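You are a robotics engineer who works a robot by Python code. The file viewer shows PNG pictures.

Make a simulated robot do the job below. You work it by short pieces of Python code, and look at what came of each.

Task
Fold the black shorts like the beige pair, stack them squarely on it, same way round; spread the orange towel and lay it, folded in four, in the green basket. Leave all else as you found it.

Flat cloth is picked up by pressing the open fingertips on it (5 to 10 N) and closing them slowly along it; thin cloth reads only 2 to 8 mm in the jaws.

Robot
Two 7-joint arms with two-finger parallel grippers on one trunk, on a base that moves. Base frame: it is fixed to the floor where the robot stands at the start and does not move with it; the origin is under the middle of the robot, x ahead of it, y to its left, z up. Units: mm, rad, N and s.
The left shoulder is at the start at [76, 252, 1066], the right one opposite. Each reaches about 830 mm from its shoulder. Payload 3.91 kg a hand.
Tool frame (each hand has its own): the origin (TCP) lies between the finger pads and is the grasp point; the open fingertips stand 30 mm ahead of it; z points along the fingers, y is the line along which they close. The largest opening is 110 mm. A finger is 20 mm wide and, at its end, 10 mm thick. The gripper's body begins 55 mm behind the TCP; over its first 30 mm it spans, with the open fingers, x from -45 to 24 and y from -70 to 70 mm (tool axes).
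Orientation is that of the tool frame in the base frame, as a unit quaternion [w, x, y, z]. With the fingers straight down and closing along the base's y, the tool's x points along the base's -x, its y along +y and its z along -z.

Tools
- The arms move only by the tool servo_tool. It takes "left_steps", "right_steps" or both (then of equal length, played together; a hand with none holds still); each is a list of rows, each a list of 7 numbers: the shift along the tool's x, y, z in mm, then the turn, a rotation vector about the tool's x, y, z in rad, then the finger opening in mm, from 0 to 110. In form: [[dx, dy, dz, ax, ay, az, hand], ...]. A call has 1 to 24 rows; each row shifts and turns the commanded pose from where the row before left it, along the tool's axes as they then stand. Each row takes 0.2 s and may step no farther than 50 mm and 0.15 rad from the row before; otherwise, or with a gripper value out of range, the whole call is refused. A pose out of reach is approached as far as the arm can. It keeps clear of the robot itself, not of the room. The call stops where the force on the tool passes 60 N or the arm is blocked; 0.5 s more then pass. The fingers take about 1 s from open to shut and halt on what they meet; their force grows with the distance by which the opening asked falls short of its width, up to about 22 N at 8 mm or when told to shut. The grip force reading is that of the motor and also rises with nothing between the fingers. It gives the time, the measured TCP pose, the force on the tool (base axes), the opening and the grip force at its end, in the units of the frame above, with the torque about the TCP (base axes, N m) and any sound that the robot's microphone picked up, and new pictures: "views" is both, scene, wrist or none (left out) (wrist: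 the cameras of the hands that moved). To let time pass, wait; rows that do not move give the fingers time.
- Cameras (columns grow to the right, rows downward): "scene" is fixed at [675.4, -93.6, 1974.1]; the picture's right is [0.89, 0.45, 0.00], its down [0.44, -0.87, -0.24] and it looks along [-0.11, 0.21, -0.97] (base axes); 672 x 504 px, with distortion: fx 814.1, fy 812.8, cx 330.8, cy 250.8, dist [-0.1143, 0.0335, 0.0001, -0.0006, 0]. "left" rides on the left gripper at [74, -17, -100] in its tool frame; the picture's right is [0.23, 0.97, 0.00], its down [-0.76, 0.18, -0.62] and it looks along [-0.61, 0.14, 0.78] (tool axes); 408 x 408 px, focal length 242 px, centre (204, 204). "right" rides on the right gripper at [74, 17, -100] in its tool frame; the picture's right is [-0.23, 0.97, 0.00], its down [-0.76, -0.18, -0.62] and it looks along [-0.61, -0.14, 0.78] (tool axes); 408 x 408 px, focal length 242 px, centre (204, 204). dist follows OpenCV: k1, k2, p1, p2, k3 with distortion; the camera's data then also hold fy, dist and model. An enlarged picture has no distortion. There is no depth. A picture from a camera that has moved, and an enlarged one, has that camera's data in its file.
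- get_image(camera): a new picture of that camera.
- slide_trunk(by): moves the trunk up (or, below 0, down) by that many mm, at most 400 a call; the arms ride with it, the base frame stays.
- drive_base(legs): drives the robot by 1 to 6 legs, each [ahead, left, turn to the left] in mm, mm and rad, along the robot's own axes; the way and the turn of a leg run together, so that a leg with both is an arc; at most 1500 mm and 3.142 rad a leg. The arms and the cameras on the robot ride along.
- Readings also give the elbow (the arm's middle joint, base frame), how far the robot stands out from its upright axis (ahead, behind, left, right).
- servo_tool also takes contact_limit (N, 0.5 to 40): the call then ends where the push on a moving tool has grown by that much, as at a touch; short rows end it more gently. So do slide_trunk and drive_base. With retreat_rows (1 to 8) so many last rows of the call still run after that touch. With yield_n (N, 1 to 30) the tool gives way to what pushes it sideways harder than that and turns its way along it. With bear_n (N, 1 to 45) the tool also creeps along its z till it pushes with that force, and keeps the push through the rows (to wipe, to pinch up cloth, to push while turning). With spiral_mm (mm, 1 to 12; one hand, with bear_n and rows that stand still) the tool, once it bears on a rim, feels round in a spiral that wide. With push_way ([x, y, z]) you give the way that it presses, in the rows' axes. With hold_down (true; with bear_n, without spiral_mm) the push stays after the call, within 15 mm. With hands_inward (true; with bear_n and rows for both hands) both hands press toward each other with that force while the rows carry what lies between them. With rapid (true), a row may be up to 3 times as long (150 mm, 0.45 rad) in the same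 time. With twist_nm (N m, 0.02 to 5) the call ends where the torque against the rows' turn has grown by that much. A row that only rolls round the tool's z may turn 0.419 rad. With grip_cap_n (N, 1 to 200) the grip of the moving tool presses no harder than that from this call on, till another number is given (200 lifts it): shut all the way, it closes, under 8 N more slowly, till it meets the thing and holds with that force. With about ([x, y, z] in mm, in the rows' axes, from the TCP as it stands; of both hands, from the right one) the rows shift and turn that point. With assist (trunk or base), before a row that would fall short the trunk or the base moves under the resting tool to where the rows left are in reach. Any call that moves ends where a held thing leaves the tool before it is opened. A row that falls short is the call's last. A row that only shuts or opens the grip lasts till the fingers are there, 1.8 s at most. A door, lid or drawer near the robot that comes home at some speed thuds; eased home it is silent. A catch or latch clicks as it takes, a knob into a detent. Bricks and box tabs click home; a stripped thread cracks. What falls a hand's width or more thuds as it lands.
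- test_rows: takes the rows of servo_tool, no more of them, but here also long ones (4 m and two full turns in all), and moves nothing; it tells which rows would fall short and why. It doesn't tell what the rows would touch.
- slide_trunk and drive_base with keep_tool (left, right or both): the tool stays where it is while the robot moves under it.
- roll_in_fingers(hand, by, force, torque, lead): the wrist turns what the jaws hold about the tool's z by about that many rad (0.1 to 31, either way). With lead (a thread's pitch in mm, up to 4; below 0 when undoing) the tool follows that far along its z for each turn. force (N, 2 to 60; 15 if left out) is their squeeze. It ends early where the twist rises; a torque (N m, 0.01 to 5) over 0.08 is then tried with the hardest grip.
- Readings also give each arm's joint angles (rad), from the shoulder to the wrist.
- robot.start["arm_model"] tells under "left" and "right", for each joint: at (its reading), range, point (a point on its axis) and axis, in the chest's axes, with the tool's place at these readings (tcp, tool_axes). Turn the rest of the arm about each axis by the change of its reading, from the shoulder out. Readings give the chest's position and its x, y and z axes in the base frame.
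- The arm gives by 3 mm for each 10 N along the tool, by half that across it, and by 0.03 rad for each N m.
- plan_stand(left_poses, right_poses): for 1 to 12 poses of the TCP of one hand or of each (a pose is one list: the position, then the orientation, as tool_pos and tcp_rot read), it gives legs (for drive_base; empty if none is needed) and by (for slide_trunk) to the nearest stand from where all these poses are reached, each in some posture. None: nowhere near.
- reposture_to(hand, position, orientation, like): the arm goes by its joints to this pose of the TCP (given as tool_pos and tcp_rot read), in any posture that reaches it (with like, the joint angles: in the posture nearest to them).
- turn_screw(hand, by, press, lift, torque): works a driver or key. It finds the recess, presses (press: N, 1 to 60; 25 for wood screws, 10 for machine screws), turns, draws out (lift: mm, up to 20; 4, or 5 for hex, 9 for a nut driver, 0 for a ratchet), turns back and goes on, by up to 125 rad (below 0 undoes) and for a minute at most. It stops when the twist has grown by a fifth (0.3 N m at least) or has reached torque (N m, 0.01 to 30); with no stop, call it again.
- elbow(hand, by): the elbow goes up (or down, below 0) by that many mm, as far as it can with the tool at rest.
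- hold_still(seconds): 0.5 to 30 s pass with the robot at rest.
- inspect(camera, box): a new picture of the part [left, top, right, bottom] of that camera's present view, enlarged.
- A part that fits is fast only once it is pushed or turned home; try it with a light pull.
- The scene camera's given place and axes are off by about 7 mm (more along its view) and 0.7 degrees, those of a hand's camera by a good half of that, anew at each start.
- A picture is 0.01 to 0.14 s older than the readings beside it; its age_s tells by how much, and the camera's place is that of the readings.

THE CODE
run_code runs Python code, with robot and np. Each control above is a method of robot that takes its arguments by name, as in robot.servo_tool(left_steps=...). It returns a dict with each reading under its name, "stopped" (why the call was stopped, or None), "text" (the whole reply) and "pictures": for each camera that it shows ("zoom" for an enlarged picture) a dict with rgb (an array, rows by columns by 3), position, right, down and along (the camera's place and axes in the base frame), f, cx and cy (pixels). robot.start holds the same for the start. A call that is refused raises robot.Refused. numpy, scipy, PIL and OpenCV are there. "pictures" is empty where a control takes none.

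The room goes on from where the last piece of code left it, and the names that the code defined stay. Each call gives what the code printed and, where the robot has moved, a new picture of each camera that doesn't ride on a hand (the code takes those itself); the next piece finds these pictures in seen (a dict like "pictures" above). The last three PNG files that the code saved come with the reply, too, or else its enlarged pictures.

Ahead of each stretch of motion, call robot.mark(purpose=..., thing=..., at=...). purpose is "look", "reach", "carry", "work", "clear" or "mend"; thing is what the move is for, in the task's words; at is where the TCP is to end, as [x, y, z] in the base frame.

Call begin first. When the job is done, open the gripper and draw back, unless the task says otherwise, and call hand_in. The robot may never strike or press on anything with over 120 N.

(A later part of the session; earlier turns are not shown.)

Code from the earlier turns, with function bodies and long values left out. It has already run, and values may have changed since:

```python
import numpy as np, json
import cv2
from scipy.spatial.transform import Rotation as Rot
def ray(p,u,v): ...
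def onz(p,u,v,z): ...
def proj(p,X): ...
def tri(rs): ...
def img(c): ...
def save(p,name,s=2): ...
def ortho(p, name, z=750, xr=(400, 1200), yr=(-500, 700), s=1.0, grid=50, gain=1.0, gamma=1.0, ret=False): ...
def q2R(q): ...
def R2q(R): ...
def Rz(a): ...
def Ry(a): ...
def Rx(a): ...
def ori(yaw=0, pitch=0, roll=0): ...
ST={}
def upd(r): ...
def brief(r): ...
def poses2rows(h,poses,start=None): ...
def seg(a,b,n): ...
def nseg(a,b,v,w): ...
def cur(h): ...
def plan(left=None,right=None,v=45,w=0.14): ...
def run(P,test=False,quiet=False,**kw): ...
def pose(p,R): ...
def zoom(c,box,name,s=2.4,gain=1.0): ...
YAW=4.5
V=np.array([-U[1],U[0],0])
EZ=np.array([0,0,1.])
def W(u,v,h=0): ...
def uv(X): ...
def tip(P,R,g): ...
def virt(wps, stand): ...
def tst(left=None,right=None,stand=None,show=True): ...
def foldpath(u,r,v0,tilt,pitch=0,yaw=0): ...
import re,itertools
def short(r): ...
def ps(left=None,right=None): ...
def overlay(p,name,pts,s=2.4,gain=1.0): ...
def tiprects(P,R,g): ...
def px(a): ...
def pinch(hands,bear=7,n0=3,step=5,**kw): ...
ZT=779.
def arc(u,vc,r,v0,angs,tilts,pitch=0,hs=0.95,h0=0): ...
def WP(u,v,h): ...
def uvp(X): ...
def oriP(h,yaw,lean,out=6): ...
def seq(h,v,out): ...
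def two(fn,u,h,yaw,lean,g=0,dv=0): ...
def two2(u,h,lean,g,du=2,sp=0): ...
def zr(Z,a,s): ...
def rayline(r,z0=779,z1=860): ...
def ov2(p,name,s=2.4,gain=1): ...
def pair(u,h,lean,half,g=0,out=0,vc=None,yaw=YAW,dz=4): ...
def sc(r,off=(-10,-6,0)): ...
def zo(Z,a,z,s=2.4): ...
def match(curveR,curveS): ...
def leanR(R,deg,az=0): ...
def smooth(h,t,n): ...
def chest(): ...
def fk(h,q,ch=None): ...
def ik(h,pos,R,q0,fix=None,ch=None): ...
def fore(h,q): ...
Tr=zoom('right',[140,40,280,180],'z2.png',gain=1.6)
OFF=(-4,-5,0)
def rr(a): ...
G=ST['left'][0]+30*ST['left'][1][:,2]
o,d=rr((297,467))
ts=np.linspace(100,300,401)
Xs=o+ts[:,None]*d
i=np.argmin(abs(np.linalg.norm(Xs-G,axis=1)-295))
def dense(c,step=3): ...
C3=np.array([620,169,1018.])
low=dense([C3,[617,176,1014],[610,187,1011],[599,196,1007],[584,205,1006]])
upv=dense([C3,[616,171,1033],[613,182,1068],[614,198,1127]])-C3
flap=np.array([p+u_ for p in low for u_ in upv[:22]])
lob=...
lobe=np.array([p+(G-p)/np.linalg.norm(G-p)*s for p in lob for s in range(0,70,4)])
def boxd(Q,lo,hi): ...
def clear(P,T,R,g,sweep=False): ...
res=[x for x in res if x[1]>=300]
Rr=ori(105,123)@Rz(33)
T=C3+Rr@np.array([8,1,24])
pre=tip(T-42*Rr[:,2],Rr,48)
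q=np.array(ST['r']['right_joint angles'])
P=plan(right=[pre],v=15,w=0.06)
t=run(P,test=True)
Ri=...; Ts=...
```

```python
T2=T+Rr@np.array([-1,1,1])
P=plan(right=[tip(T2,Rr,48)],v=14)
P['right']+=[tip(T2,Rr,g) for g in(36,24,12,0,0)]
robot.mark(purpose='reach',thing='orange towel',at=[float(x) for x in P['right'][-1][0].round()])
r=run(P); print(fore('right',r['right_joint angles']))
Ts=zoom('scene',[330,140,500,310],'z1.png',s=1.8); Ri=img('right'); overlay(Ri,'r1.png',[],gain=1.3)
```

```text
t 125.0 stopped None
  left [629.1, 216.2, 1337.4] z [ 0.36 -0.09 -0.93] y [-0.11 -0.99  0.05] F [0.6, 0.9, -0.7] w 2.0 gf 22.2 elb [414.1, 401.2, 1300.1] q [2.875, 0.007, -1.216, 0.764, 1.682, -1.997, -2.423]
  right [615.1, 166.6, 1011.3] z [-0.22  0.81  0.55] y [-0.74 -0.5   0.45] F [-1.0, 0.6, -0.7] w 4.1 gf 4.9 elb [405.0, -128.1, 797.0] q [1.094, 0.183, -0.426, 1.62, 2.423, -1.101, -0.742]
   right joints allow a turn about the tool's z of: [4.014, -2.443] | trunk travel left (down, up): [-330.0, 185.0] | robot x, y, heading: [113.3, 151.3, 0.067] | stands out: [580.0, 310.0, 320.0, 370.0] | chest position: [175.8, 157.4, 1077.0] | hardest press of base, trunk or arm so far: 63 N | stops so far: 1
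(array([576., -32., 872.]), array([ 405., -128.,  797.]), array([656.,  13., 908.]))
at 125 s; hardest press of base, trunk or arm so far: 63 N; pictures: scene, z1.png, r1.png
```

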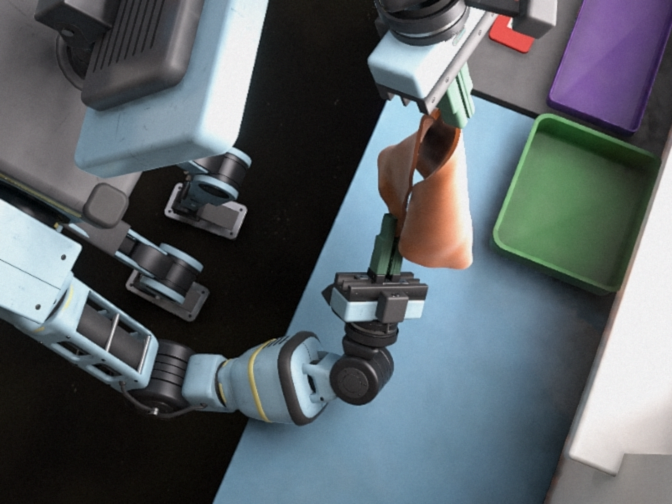

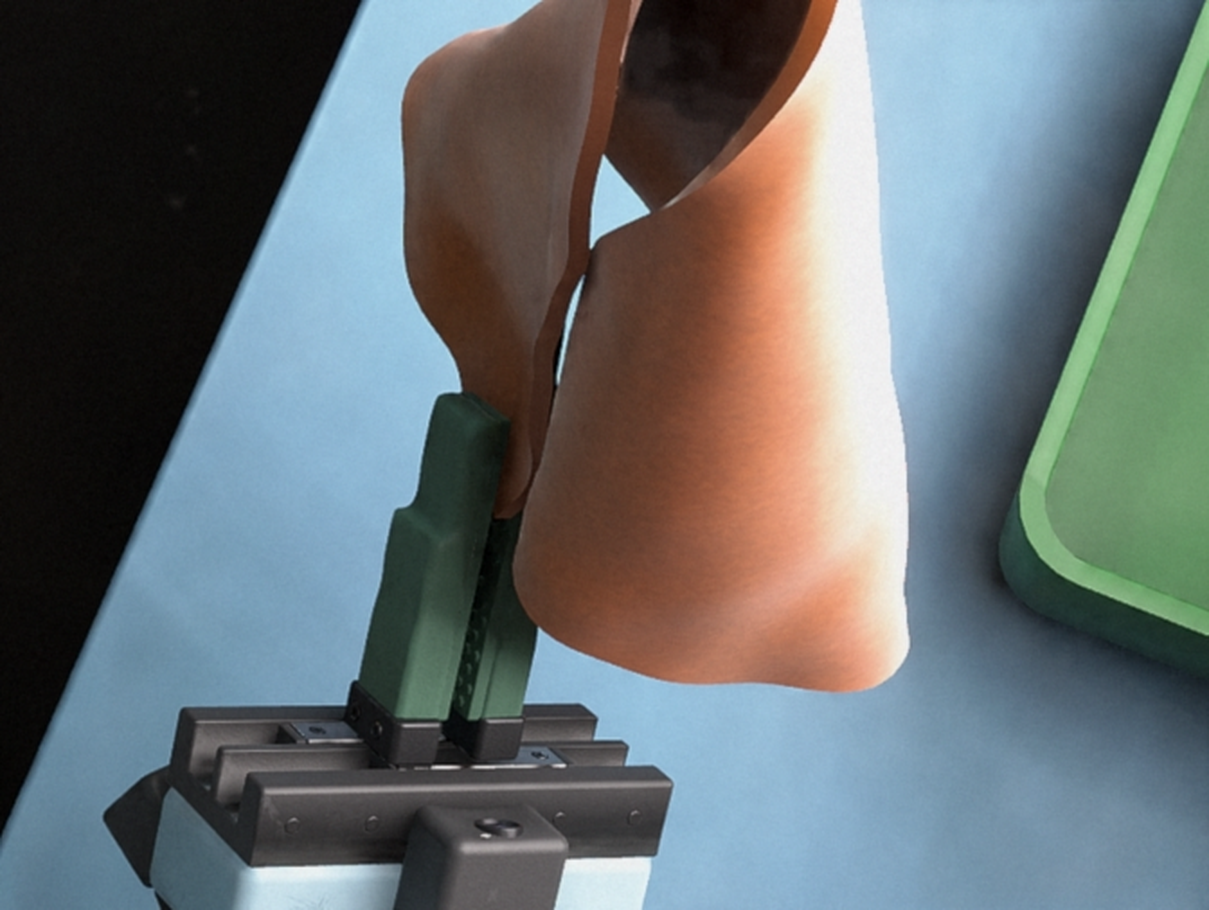

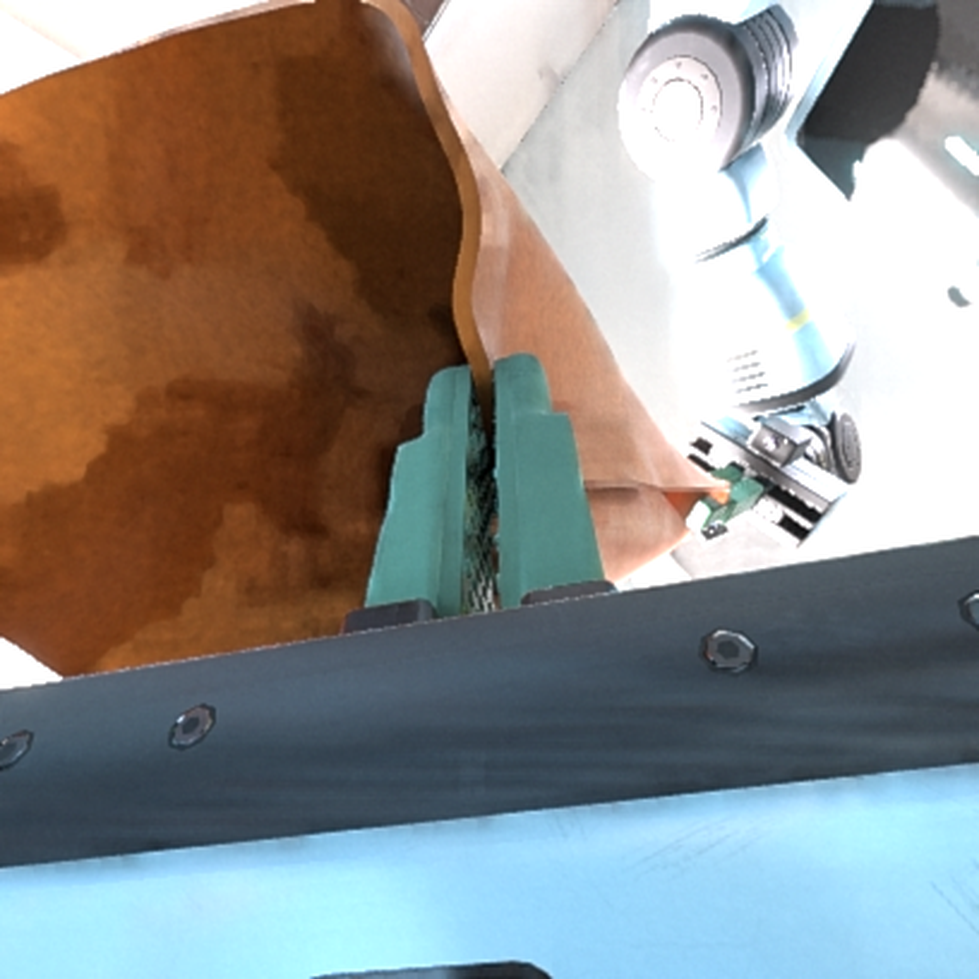

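```python
def slerp(A,B,s): return A@Rot.from_rotvec(Rot.from_matrix(A.T@B).as_rotvec()*s).as_matrix()
VC=55
def pairT(u,h,lean,half=138,g=0,oL=10,oR=22,dz=4):
    c=W(u,VC,h)
    return tip(c+half*V+[0,0,dz],oriP('left',YAW,lean,oL),g),tip(c-half*V,oriP('right',YAW,lean,oR),g)
eL,eR=pairT(30,345,22)
RL0,RR0=ST['left'][1],ST['right'][1]
wl=[tip([645,225,1300],slerp(RL0,eL[1],0.3),0),tip([660,230,1250],slerp(RL0,eL[1],0.62),0),tip([692,212,1165],slerp(RL0,eL[1],0.9),0),eL]
wr=[tip([620,110,1052],slerp(RR0,eR[1],0.3),0),tip([650,10,1090],slerp(RR0,eR[1],0.62),0),tip([705,-55,1115],slerp(RR0,eR[1],0.9),0),eR]
P=plan(left=wl,right=wr,v=26,w=0.11)
d=[np.linalg.norm(a[0]+30*a[1][:,2]-b[0]-30*b[1][:,2]).round() for a,b in zip(P['left'],P['right'])]; print(d)
run(P,test=True)
q=np.array(ST['r']['right_joint angles']); zz=[]
for p_,R_,g_ in P['right'][:8]:
    q,c=ik('right',p_,R_,q,fix=(4,2.3)); zz.append(fore('right',q)[0][2])
print(zz)
sp=[pairT(150,315,32),pairT(100,220,33),pairT(0,130,35),pairT(-110,22,36),pairT(-145,40,28)]
tst(left=wl+[w[0] for w in sp],right=wr+[w[1] for w in sp])
```

```text
[np.float64(280.0), np.float64(277.0), np.float64(275.0), np.float64(274.0), np.float64(273.0), np.float64(275.0), np.float64(269.0), np.float64(266.0), np.float64(264.0), np.float64(265.0), np.float64(267.0), np.float64(272.0), np.float64(268.0), np.float64(266.0), np.float64(265.0), np.float64(266.0), np.float64(268.0), np.float64(272.0), np.float64(273.0), np.float64(276.0)]
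20 rows: every row is in reach
[np.float64(888.0), np.float64(908.0), np.float64(929.0), np.float64(951.0), np.float64(974.0), np.float64(998.0), np.float64(1025.0), np.float64(1052.0)]
None every row is in reach
at 125 s; hardest press of base, trunk or arm so far: 63 N; pictures: scene
```

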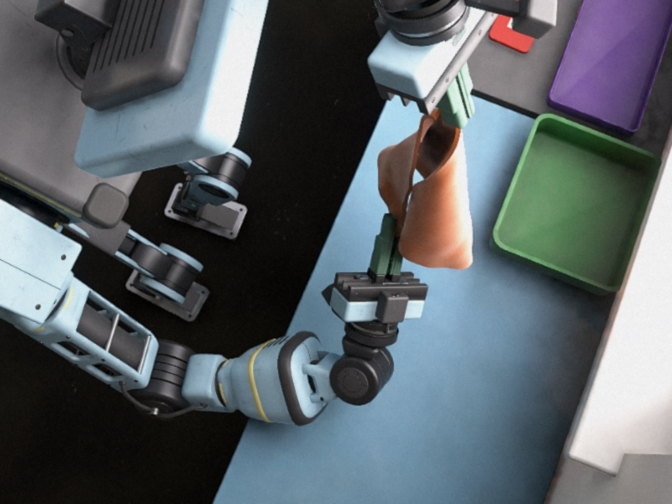

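```python
robot.mark(purpose='work',thing='orange towel',at=[float(x) for x in eR[0].round()])
r=run(P)
Lj=img('left');Rj=img('right'); overlay(Lj,'l1.png',[],gain=0.9); overlay(Rj,'r1.png',[],gain=1.1)
Ts=zoom('scene',[330,180,610,460],'z1.png',s=1.8)
```

```text
t 129.5 stopped None
  left [704.5, 203.1, 1155.5] z [ 0.38 -0.14 -0.91] y [0.92 0.07 0.38] F [0.6, 0.7, -0.3] w 2.0 gf 22.2 elb [476.0, 463.0, 1202.0] q [2.525, 0.185, -1.342, 1.232, 1.587, -1.648, -0.508]
  right [729.8, -88.4, 1149.7] z [ 0.31  0.4  -0.86] y [-0.92 -0.08 -0.37] F [-0.1, 0.4, -0.3] w 4.1 gf 4.4 elb [477.7, -289.1, 1106.0] q [2.21, 0.766, -0.88, 1.407, 1.604, -1.792, -0.977]
   left joints allow a turn about the tool's z of: [2.443, -3.491] | right joints allow a turn about the tool's z of: [4.014, -1.92] | trunk travel left (down, up): [-330.0, 185.0] | robot x, y, heading: [113.3, 151.3, 0.067] | stands out: [630.0, 310.0, 360.0, 540.0] | chest position: [175.5, 157.3, 1077.6] | hardest press of base, trunk or arm so far: 63 N | stops so far: 1
at 130 s; hardest press of base, trunk or arm so far: 63 N; pictures: scene, l1.png, r1.png, z1.png
```

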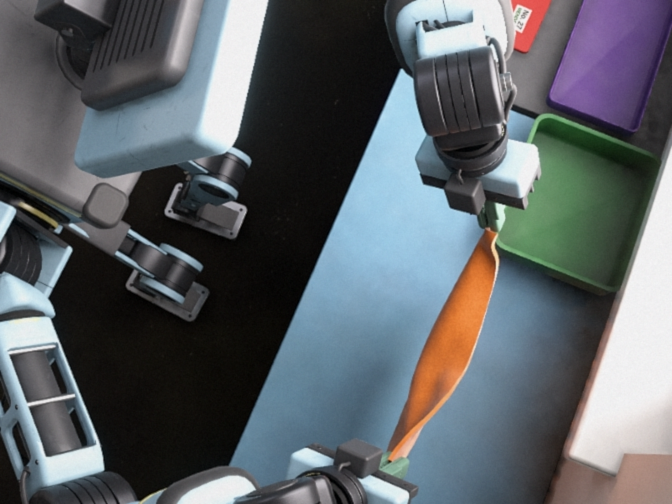

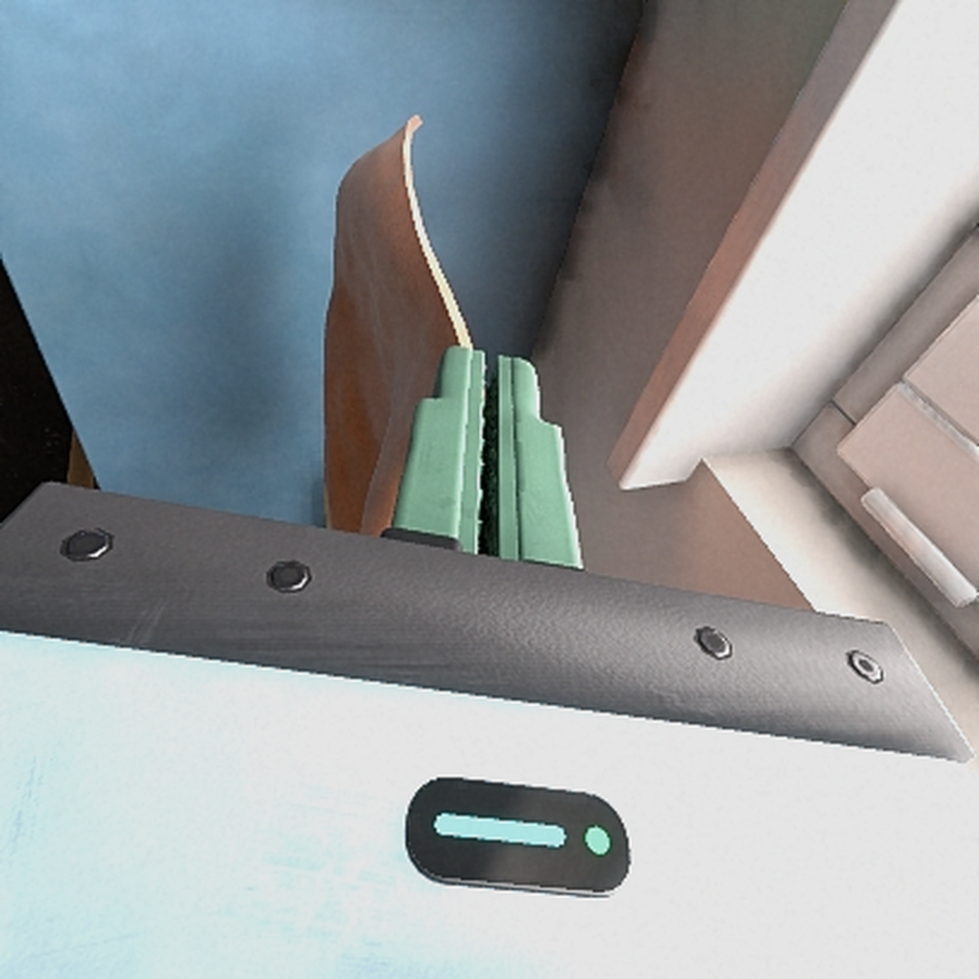

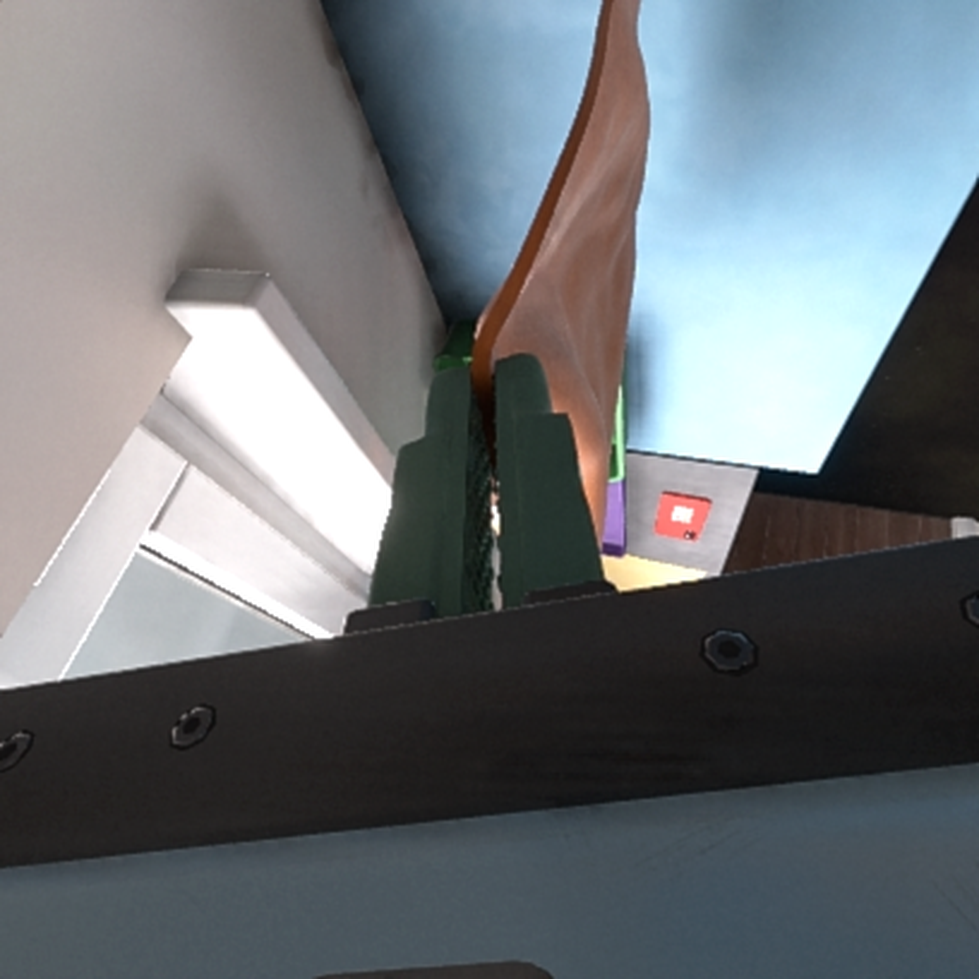

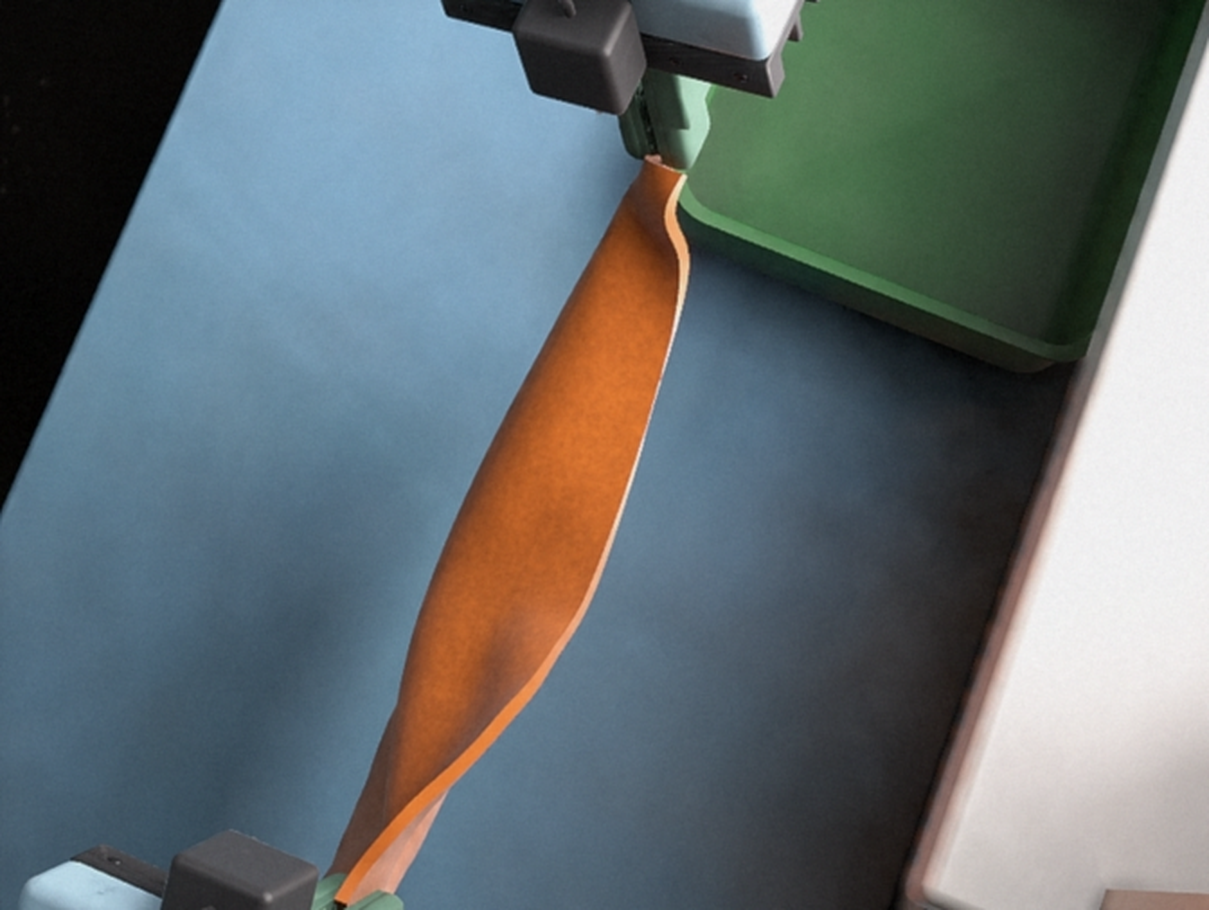

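```python
o,d=ray(Lj,*px((415+8,120+14))); print([ (o+d*(x-o[0])/d[0]).round().tolist() for x in(705,720)],[ (o+d*(z-o[2])/d[2]).round().tolist() for z in(820,840)])
sp=[pairT(120,335,28,139),pairT(172,318,32,140),pairT(165,288,33,140),pairT(110,228,34,140),pairT(20,145,35,140),pairT(-60,76,36,140),pairT(-112,24,36,140)]
P=plan(left=[w[0] for w in sp],right=[w[1] for w in sp],v=[24,16,14,22,26,26,20])
t=run(P,test=True)
if 'every row' in t['text']:
    robot.mark(purpose='work',thing='orange towel',at=[float(x) for x in sp[-1][1][0].round()])
    r=run(P)
    Lk=img('left');Rk=img('right'); overlay(Lk,'l1.png',[],gain=0.9); overlay(Rk,'r1.png',[],gain=1.1)
    S4=img('scene'); ortho(S4,'o.png',z=783,xr=(480,1000),yr=(-200,330),s=1.8)
```

```text
[[705.0, 240.0, 1071.0], [720.0, 226.0, 1028.0]] [[793.0, 161.0, 820.0], [786.0, 167.0, 840.0]]
29 rows: every row is in reach
t 139.6 stopped None
  left [556.9, 192.0, 831.0] z [ 0.59 -0.13 -0.8 ] y [0.81 0.07 0.58] F [0.9, 1.3, -0.3] w 2.0 gf 22.0 elb [491.0, 515.9, 1039.1] q [2.065, 0.342, -1.798, 2.204, 0.726, -1.459, 0.363]
  right [581.4, -100.7, 825.1] z [ 0.51  0.42 -0.75] y [-0.81 -0.06 -0.58] F [-0.1, 0.1, -0.1] w 4.1 gf 3.8 elb [289.8, -414.0, 1022.2] q [1.251, 1.435, -1.014, 2.344, 0.998, -0.74, -0.663]
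   left joints allow a turn about the tool's z of: [3.316, -4.014] | right joints allow a turn about the tool's z of: [3.665, -2.269] | trunk travel left (down, up): [-330.0, 185.0] | robot x, y, heading: [113.3, 151.3, 0.067] | stands out: [480.0, 310.0, 400.0, 650.0] | chest position: [175.9, 157.4, 1077.1] | hardest press of base, trunk or arm so far: 63 N | stops so far: 1
at 140 s; hardest press of base, trunk or arm so far: 63 N; pictures: scene, l1.png, r1.png, o.png
```

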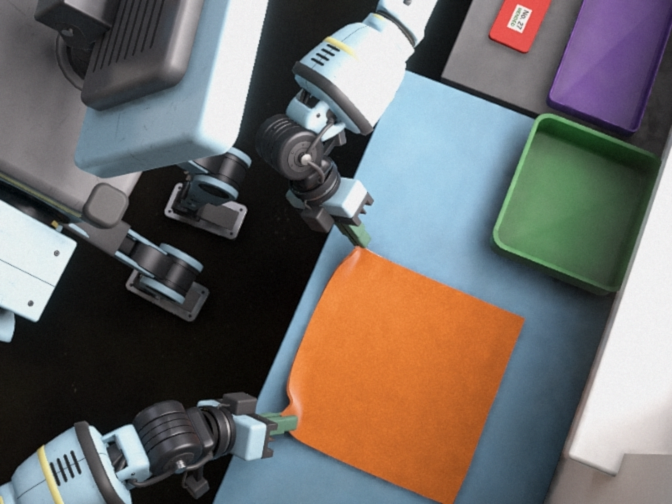

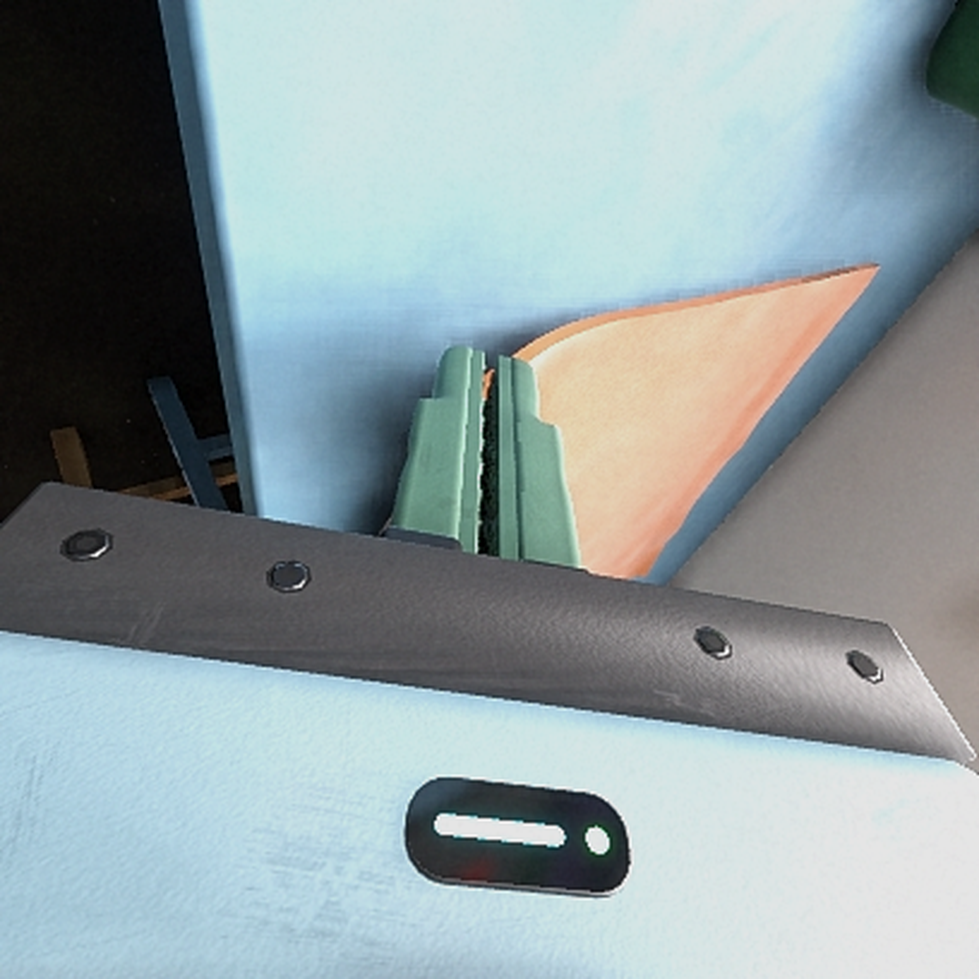

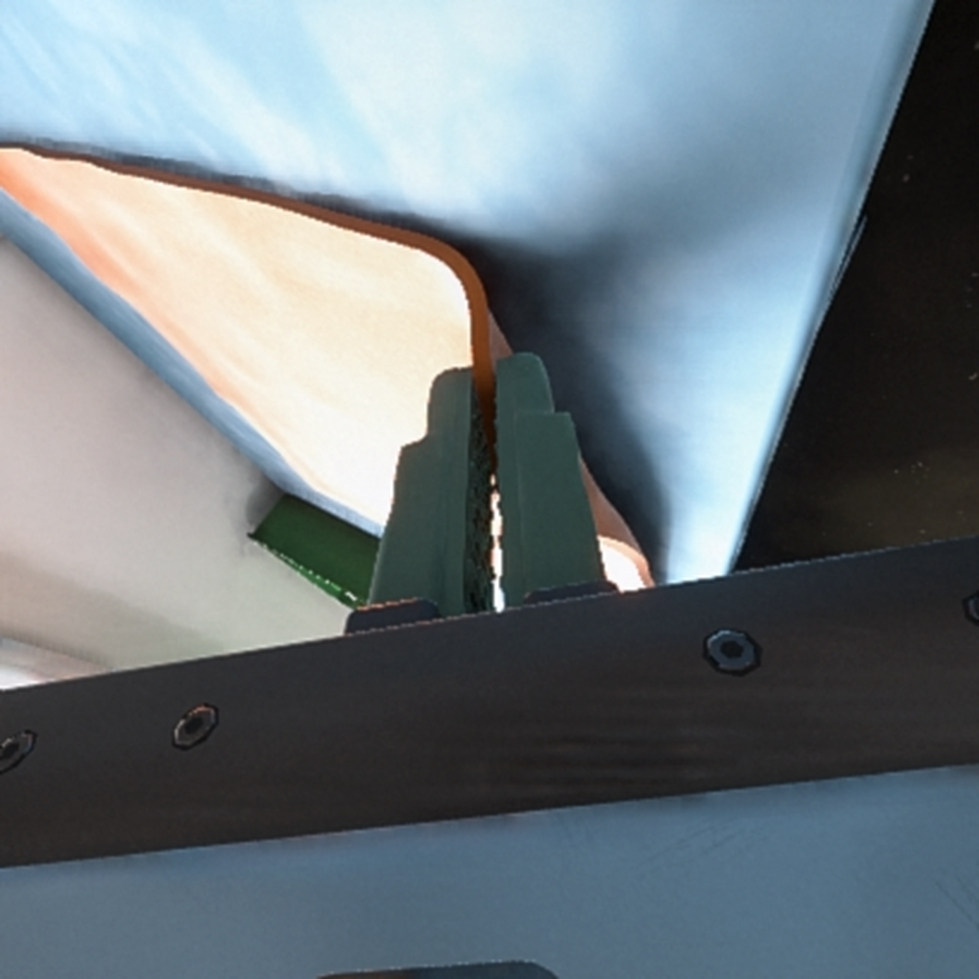

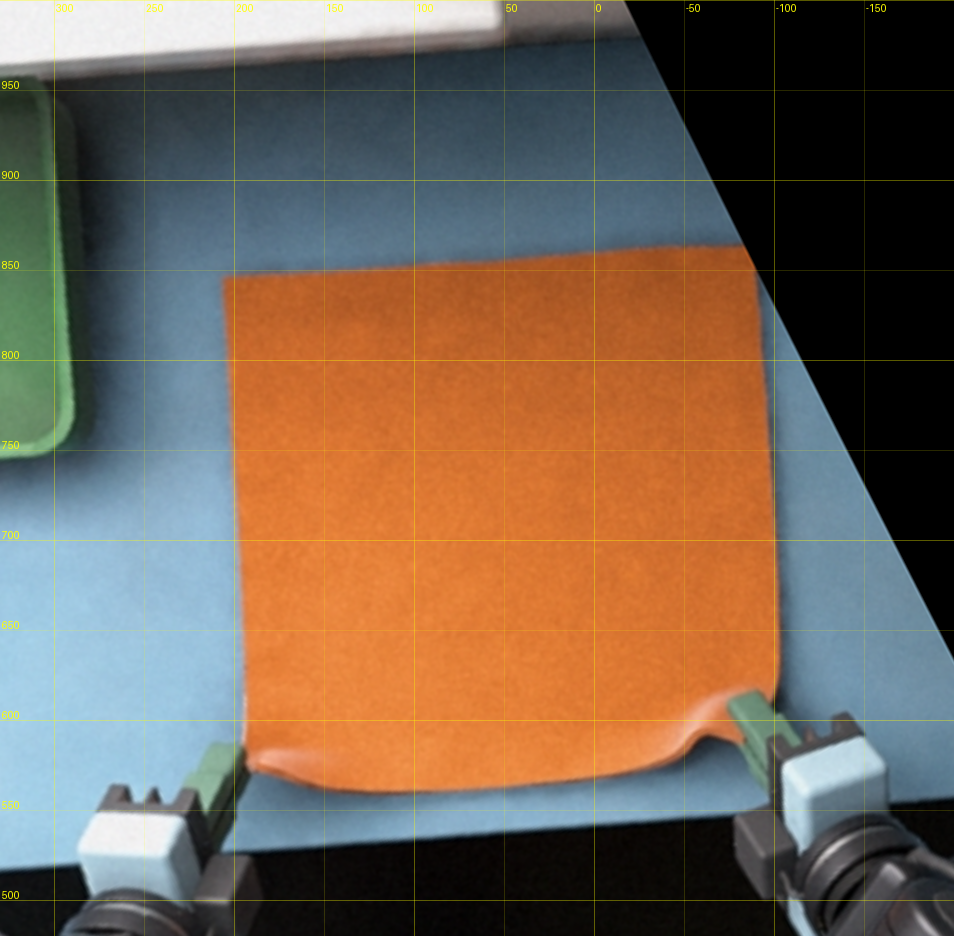

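```python
ws=[pairT(-114,22,36,140,g=14),pairT(-117,23,36,141,g=24),pairT(-138,27,34,152,g=24),pairT(-140,75,22,160,g=40,oL=5,oR=12)]
P=plan(left=[w[0] for w in ws],right=[w[1] for w in ws],v=[4,4,12,26])
t=run(P,test=True)
if 'every row' in t['text']:
    robot.mark(purpose='clear',thing='orange towel',at=[float(x) for x in ws[-1][1][0].round()])
    r=run(P)
    S4=img('scene'); ortho(S4,'o.png',z=783,xr=(480,1000),yr=(-200,330),s=1.8)
    Lk=img('left');Rk=img('right'); overlay(Lk,'l1.png',[],gain=0.9); overlay(Rk,'r1.png',[],gain=1.0)
```

```text
7 rows: every row is in reach
t 142.0 stopped None
  left [534.1, 209.9, 885.9] z [ 0.38 -0.06 -0.92] y [0.92 0.07 0.38] F [0.7, 1.0, -0.5] w 40.5 gf 0.0 elb [487.0, 529.0, 1074.9] q [2.161, 0.384, -1.618, 2.208, 1.173, -1.536, 0.255]
  right [560.2, -119.0, 881.4] z [ 0.35  0.24 -0.9 ] y [-0.92 -0.07 -0.38] F [-0.1, 0.0, 0.0] w 39.8 gf 0.1 elb [307.9, -409.9, 1028.0] q [1.428, 1.389, -0.869, 2.389, 1.309, -1.262, -0.644]
   left joints allow a turn about the tool's z of: [3.316, -2.967] | right joints allow a turn about the tool's z of: [3.665, -2.269] | trunk travel left (down, up): [-330.0, 185.0] | robot x, y, heading: [113.3, 151.3, 0.067] | stands out: [470.0, 310.0, 410.0, 650.0] | chest position: [175.9, 157.4, 1077.1] | hardest press of base, trunk or arm so far: 63 N | stops so far: 1
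at 142 s; hardest press of base, trunk or arm so far: 63 N; pictures: scene, o.png, l1.png, r1.png
```

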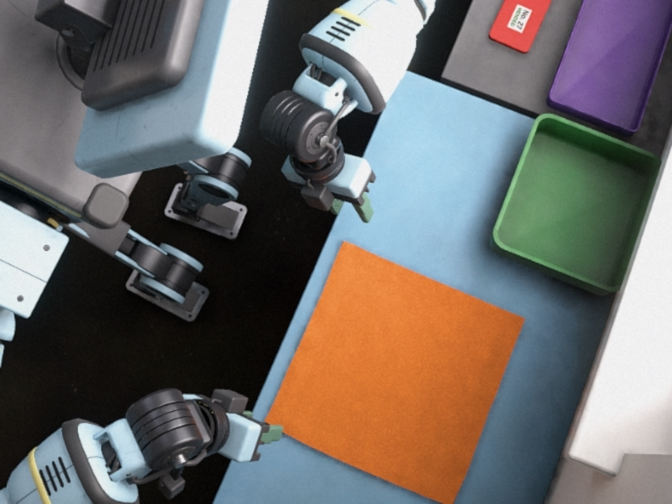

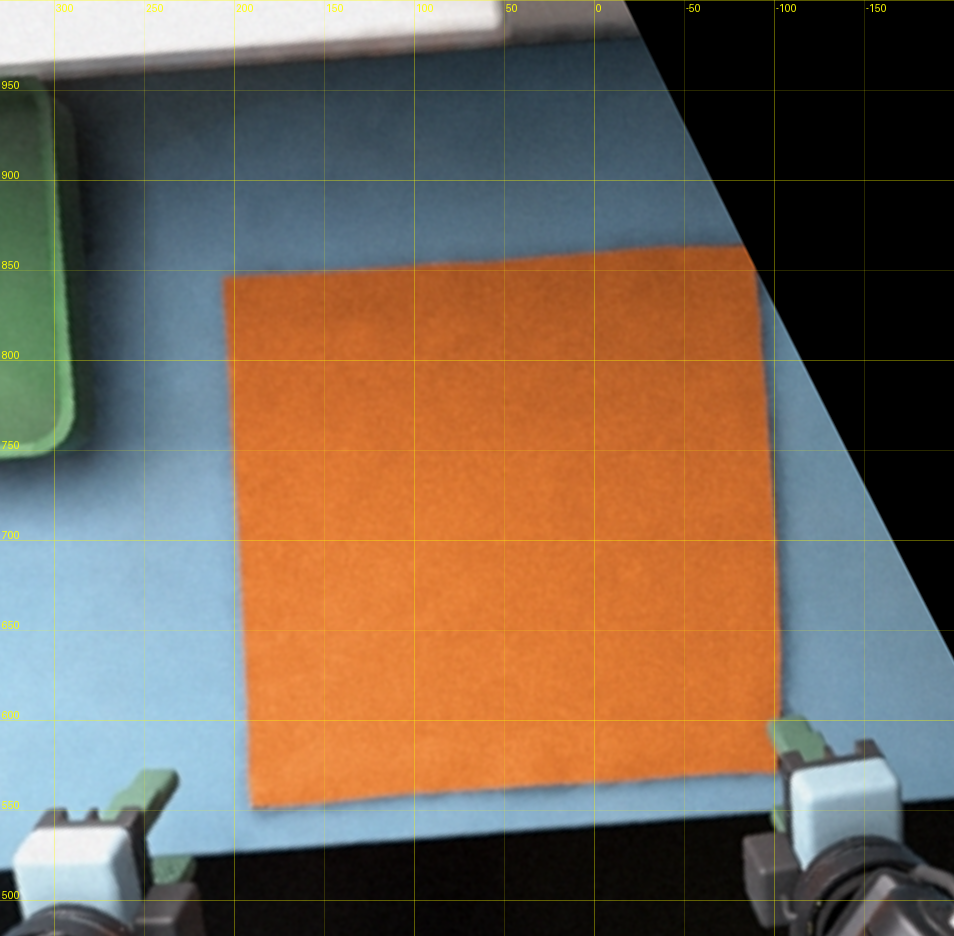

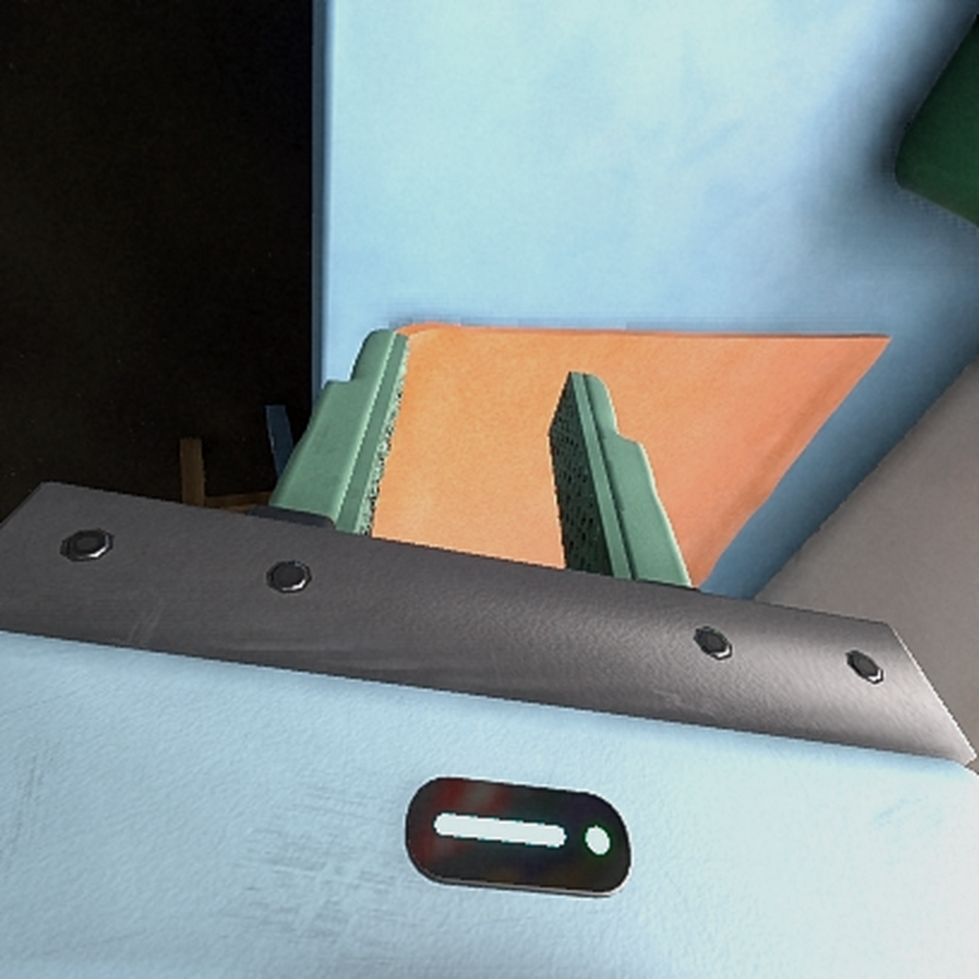

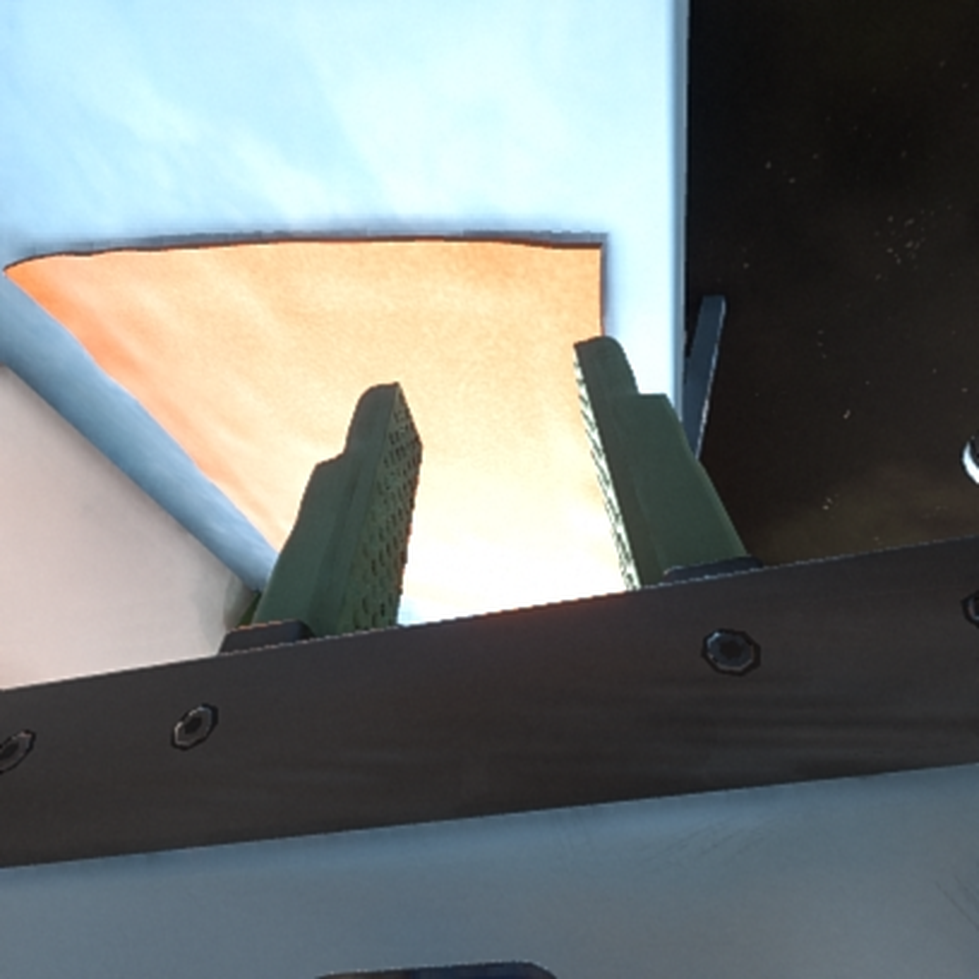

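```python
TY=3.4; TC=np.array([700,46,ZT]); TU=Rz(TY)@np.array([1.,0,0]); TV=Rz(TY)@np.array([0,1.,0])
def WT(u,v,h): return TC+u*TU+v*TV+h*EZ
def uvt(X): d=np.array(X,float)-TC; return np.array([d@TU,d@TV,d[2]])
def pr1(u,h,lean,g=0,half=82,du=(0,0),dv=0,out=2):
    return tip(WT(u+du[0],half+dv,h+4),oriP('left',TY,lean,out),g),tip(WT(u+du[1],-half+dv,h),oriP('right',TY,lean,out),g)
hv=pr1(0,70,0,52)
seqs=[hv,pr1(0,2,0,52),pr1(10,160,5),pr1(60,135,30),pr1(-10,70,42),pr1(-55,20,48),pr1(-90,28,44)]
tst(left=[w[0] for w in seqs],right=[w[1] for w in seqs])
P=plan(left=[hv[0]],right=[hv[1]],v=40)
t=run(P,test=True)
if 'every row' in t['text']:
    robot.mark(purpose='reach',thing='orange towel',at=[float(x) for x in hv[1][0].round()])
    r=run(P)
    Lm=img('left');Rm=img('right')
    sq=np.array([WT(a,b,4) for a,b in[(-147,-147),(-147,147),(147,147),(147,-147),(-147,-147)]])
    overlay(Lm,'l1.png',[dense(sq,10)],gain=0.9); overlay(Rm,'r1.png',[dense(sq,10)],gain=1.0)
```

```text
None every row is in reach
5 rows: every row is in reach
t 143.7 stopped None
  left [695.3, 129.6, 882.7] z [ 0.01 -0.03 -1.  ] y [1.   0.06 0.  ] F [0.5, 0.1, -0.4] w 52.4 gf 0.1 elb [508.0, 380.9, 1063.0] q [2.115, -0.066, -1.524, 1.025, 1.546, -1.574, -0.494]
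  right [704.4, -37.1, 879.2] z [-0.01  0.04 -1.  ] y [-1.   -0.06  0.  ] F [0.2, 0.1, 0.1] w 52.9 gf 0.1 elb [493.1, -256.1, 997.0] q [1.829, 0.66, -1.114, 1.562, 1.351, -1.808, -0.738]
   left joints allow a turn about the tool's z of: [2.443, -3.491] | right joints allow a turn about the tool's z of: [3.665, -2.269] | trunk travel left (down, up): [-330.0, 185.0] | robot x, y, heading: [113.3, 151.3, 0.067] | stands out: [630.0, 310.0, 310.0, 510.0] | chest position: [175.9, 157.3, 1077.3] | hardest press of base, trunk or arm so far: 63 N | stops so far: 1
at 144 s; hardest press of base, trunk or arm so far: 63 N; pictures: scene, l1.png, r1.png
```

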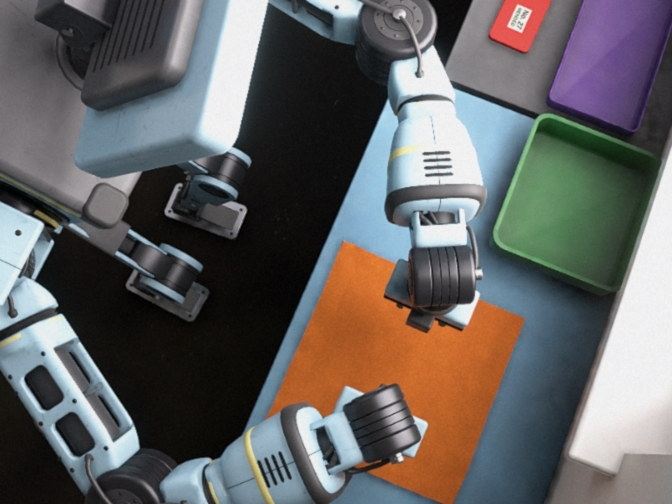

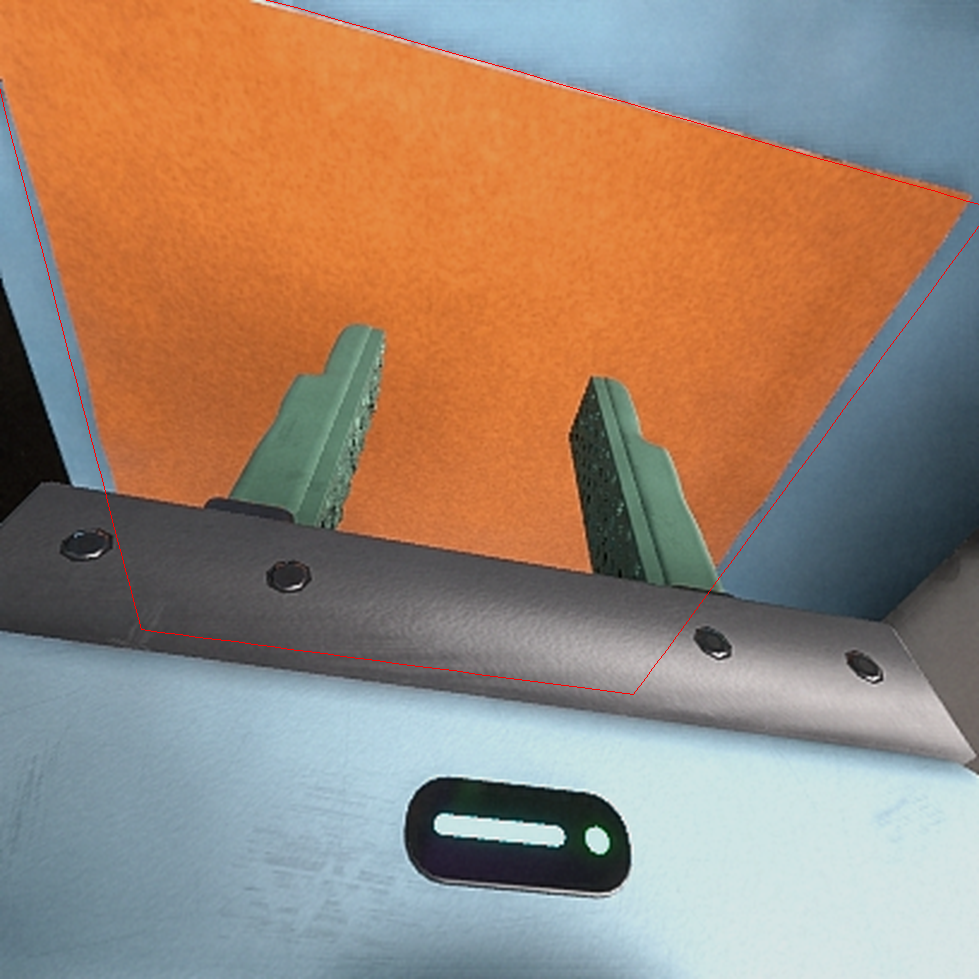

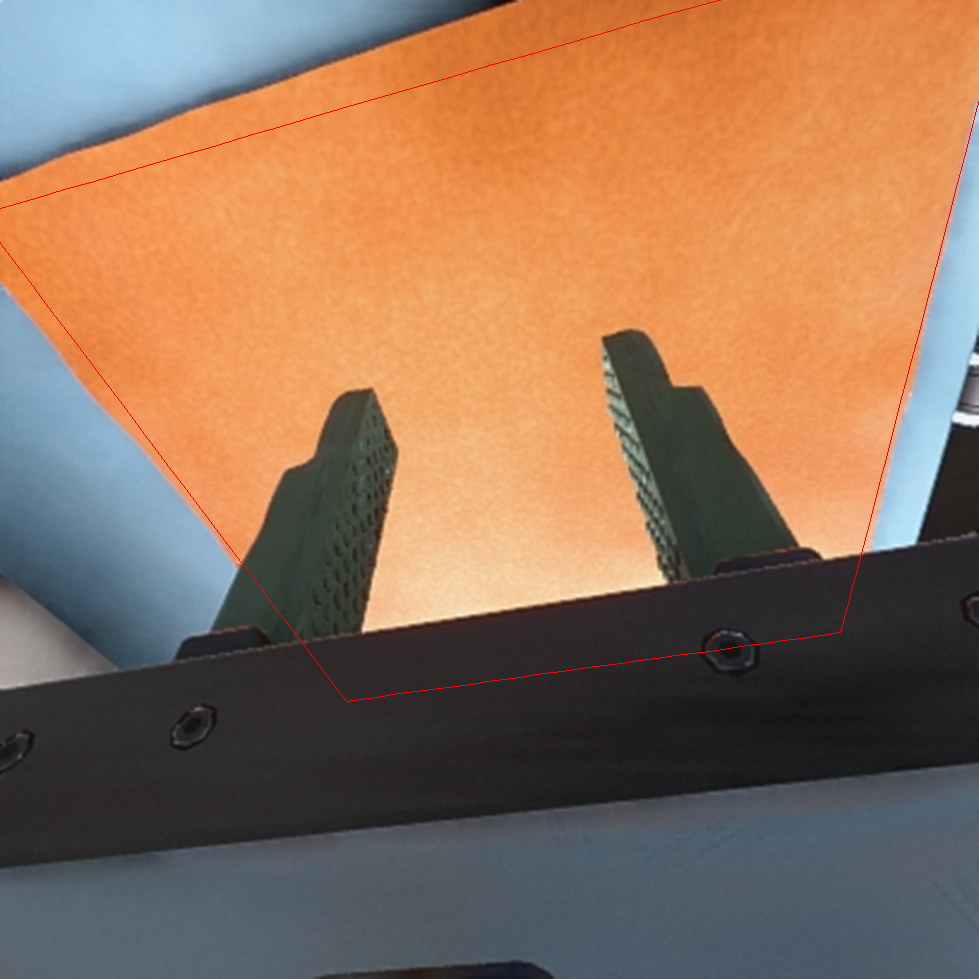

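```python
def cal(p,h):
    q=dict(p); q['position']=np.array(p['position'])+(2.0*np.array(p['right'])+3.6*np.array(p['down']) if h=='left' else 1.6*np.array(p['down'])); return q
def omask(im):
    hsv=cv2.cvtColor(im,cv2.COLOR_RGB2HSV); return ((hsv[...,0]<25)&(hsv[...,1]>60)&(hsv[...,2]>60)).astype(np.uint8)
def extent(p,h,z,fn,line,vals):
    q=cal(p,h) if h else p; m=omask(p['rgb']).astype(np.float32); out=[]
    for c in vals:
        t=np.arange(-220,220,0.5); X=np.array([fn(a,c,0) if line=='u' else fn(c,a,0) for a in t]); X[:,2]=z
        w=proj(q,X).astype(np.float32); s=cv2.remap(m,w[None,:,0],w[None,:,1],cv2.INTER_LINEAR)[0]>0.5
        ins=(w[:,0]>0)&(w[:,0]<p['rgb'].shape[1]-1)&(w[:,1]>0)&(w[:,1]<p['rgb'].shape[0]-1)
        if s.any():
            i,j=np.where(s)[0][[0,-1]]; out.append((c,float(t[i]),float(t[j]),float((t[i]+t[j])/2),bool(ins[max(0,i-6)] and ins[min(len(t)-1,j+6)])))
    return out
print('L',extent(Lm,'left',785,WT,'u',[100,82,60,30,0,-30]))
print('R',extent(Rm,'right',780,WT,'u',[-100,-82,-60,-30,0,30]))
print('Lv',extent(Lm,'left',785,WT,'v',[0,60])); print('Rv',extent(Rm,'right',780,WT,'v',[0,60]))
print('S',extent(S4,None,783,WT,'u',[82,0,-82]),extent(S4,None,783,WT,'v',[-80,0,80]))
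```

```text
L [(100, -142.5, 142.0, -0.25, True), (82, -141.5, 142.0, 0.25, True), (60, -141.0, 143.0, 1.0, True), (30, -140.5, 144.0, 1.75, True), (0, -140.5, 144.0, 1.75, True), (-30, -139.5, 78.5, -30.5, True)]
R [(-100, -148.5, 159.5, 5.5, False), (-82, -149.5, 159.5, 5.0, True), (-60, -150.0, 157.0, 3.5, True), (-30, -150.5, 155.0, 2.25, True), (0, -151.5, 153.0, 0.75, True), (30, -150.5, 88.0, -31.25, True)]
Lv [(0, -47.5, 144.0, 48.25, True), (60, -49.0, 145.0, 48.0, True)]
Rv [(0, -157.0, 93.5, -31.75, True), (60, -155.5, 93.5, -31.0, True)]
S [(82, -137.5, 155.5, 9.0, True), (0, -136.5, 156.0, 9.75, True), (-82, -136.5, 158.0, 10.75, True)] [(-80, -145.5, 151.5, 3.0, True), (0, -147.0, 151.0, 2.0, True), (80, -145.5, 151.0, 2.75, True)]
at 144 s; hardest press of base, trunk or arm so far: 63 N; pictures: none, as the robot has not moved
```

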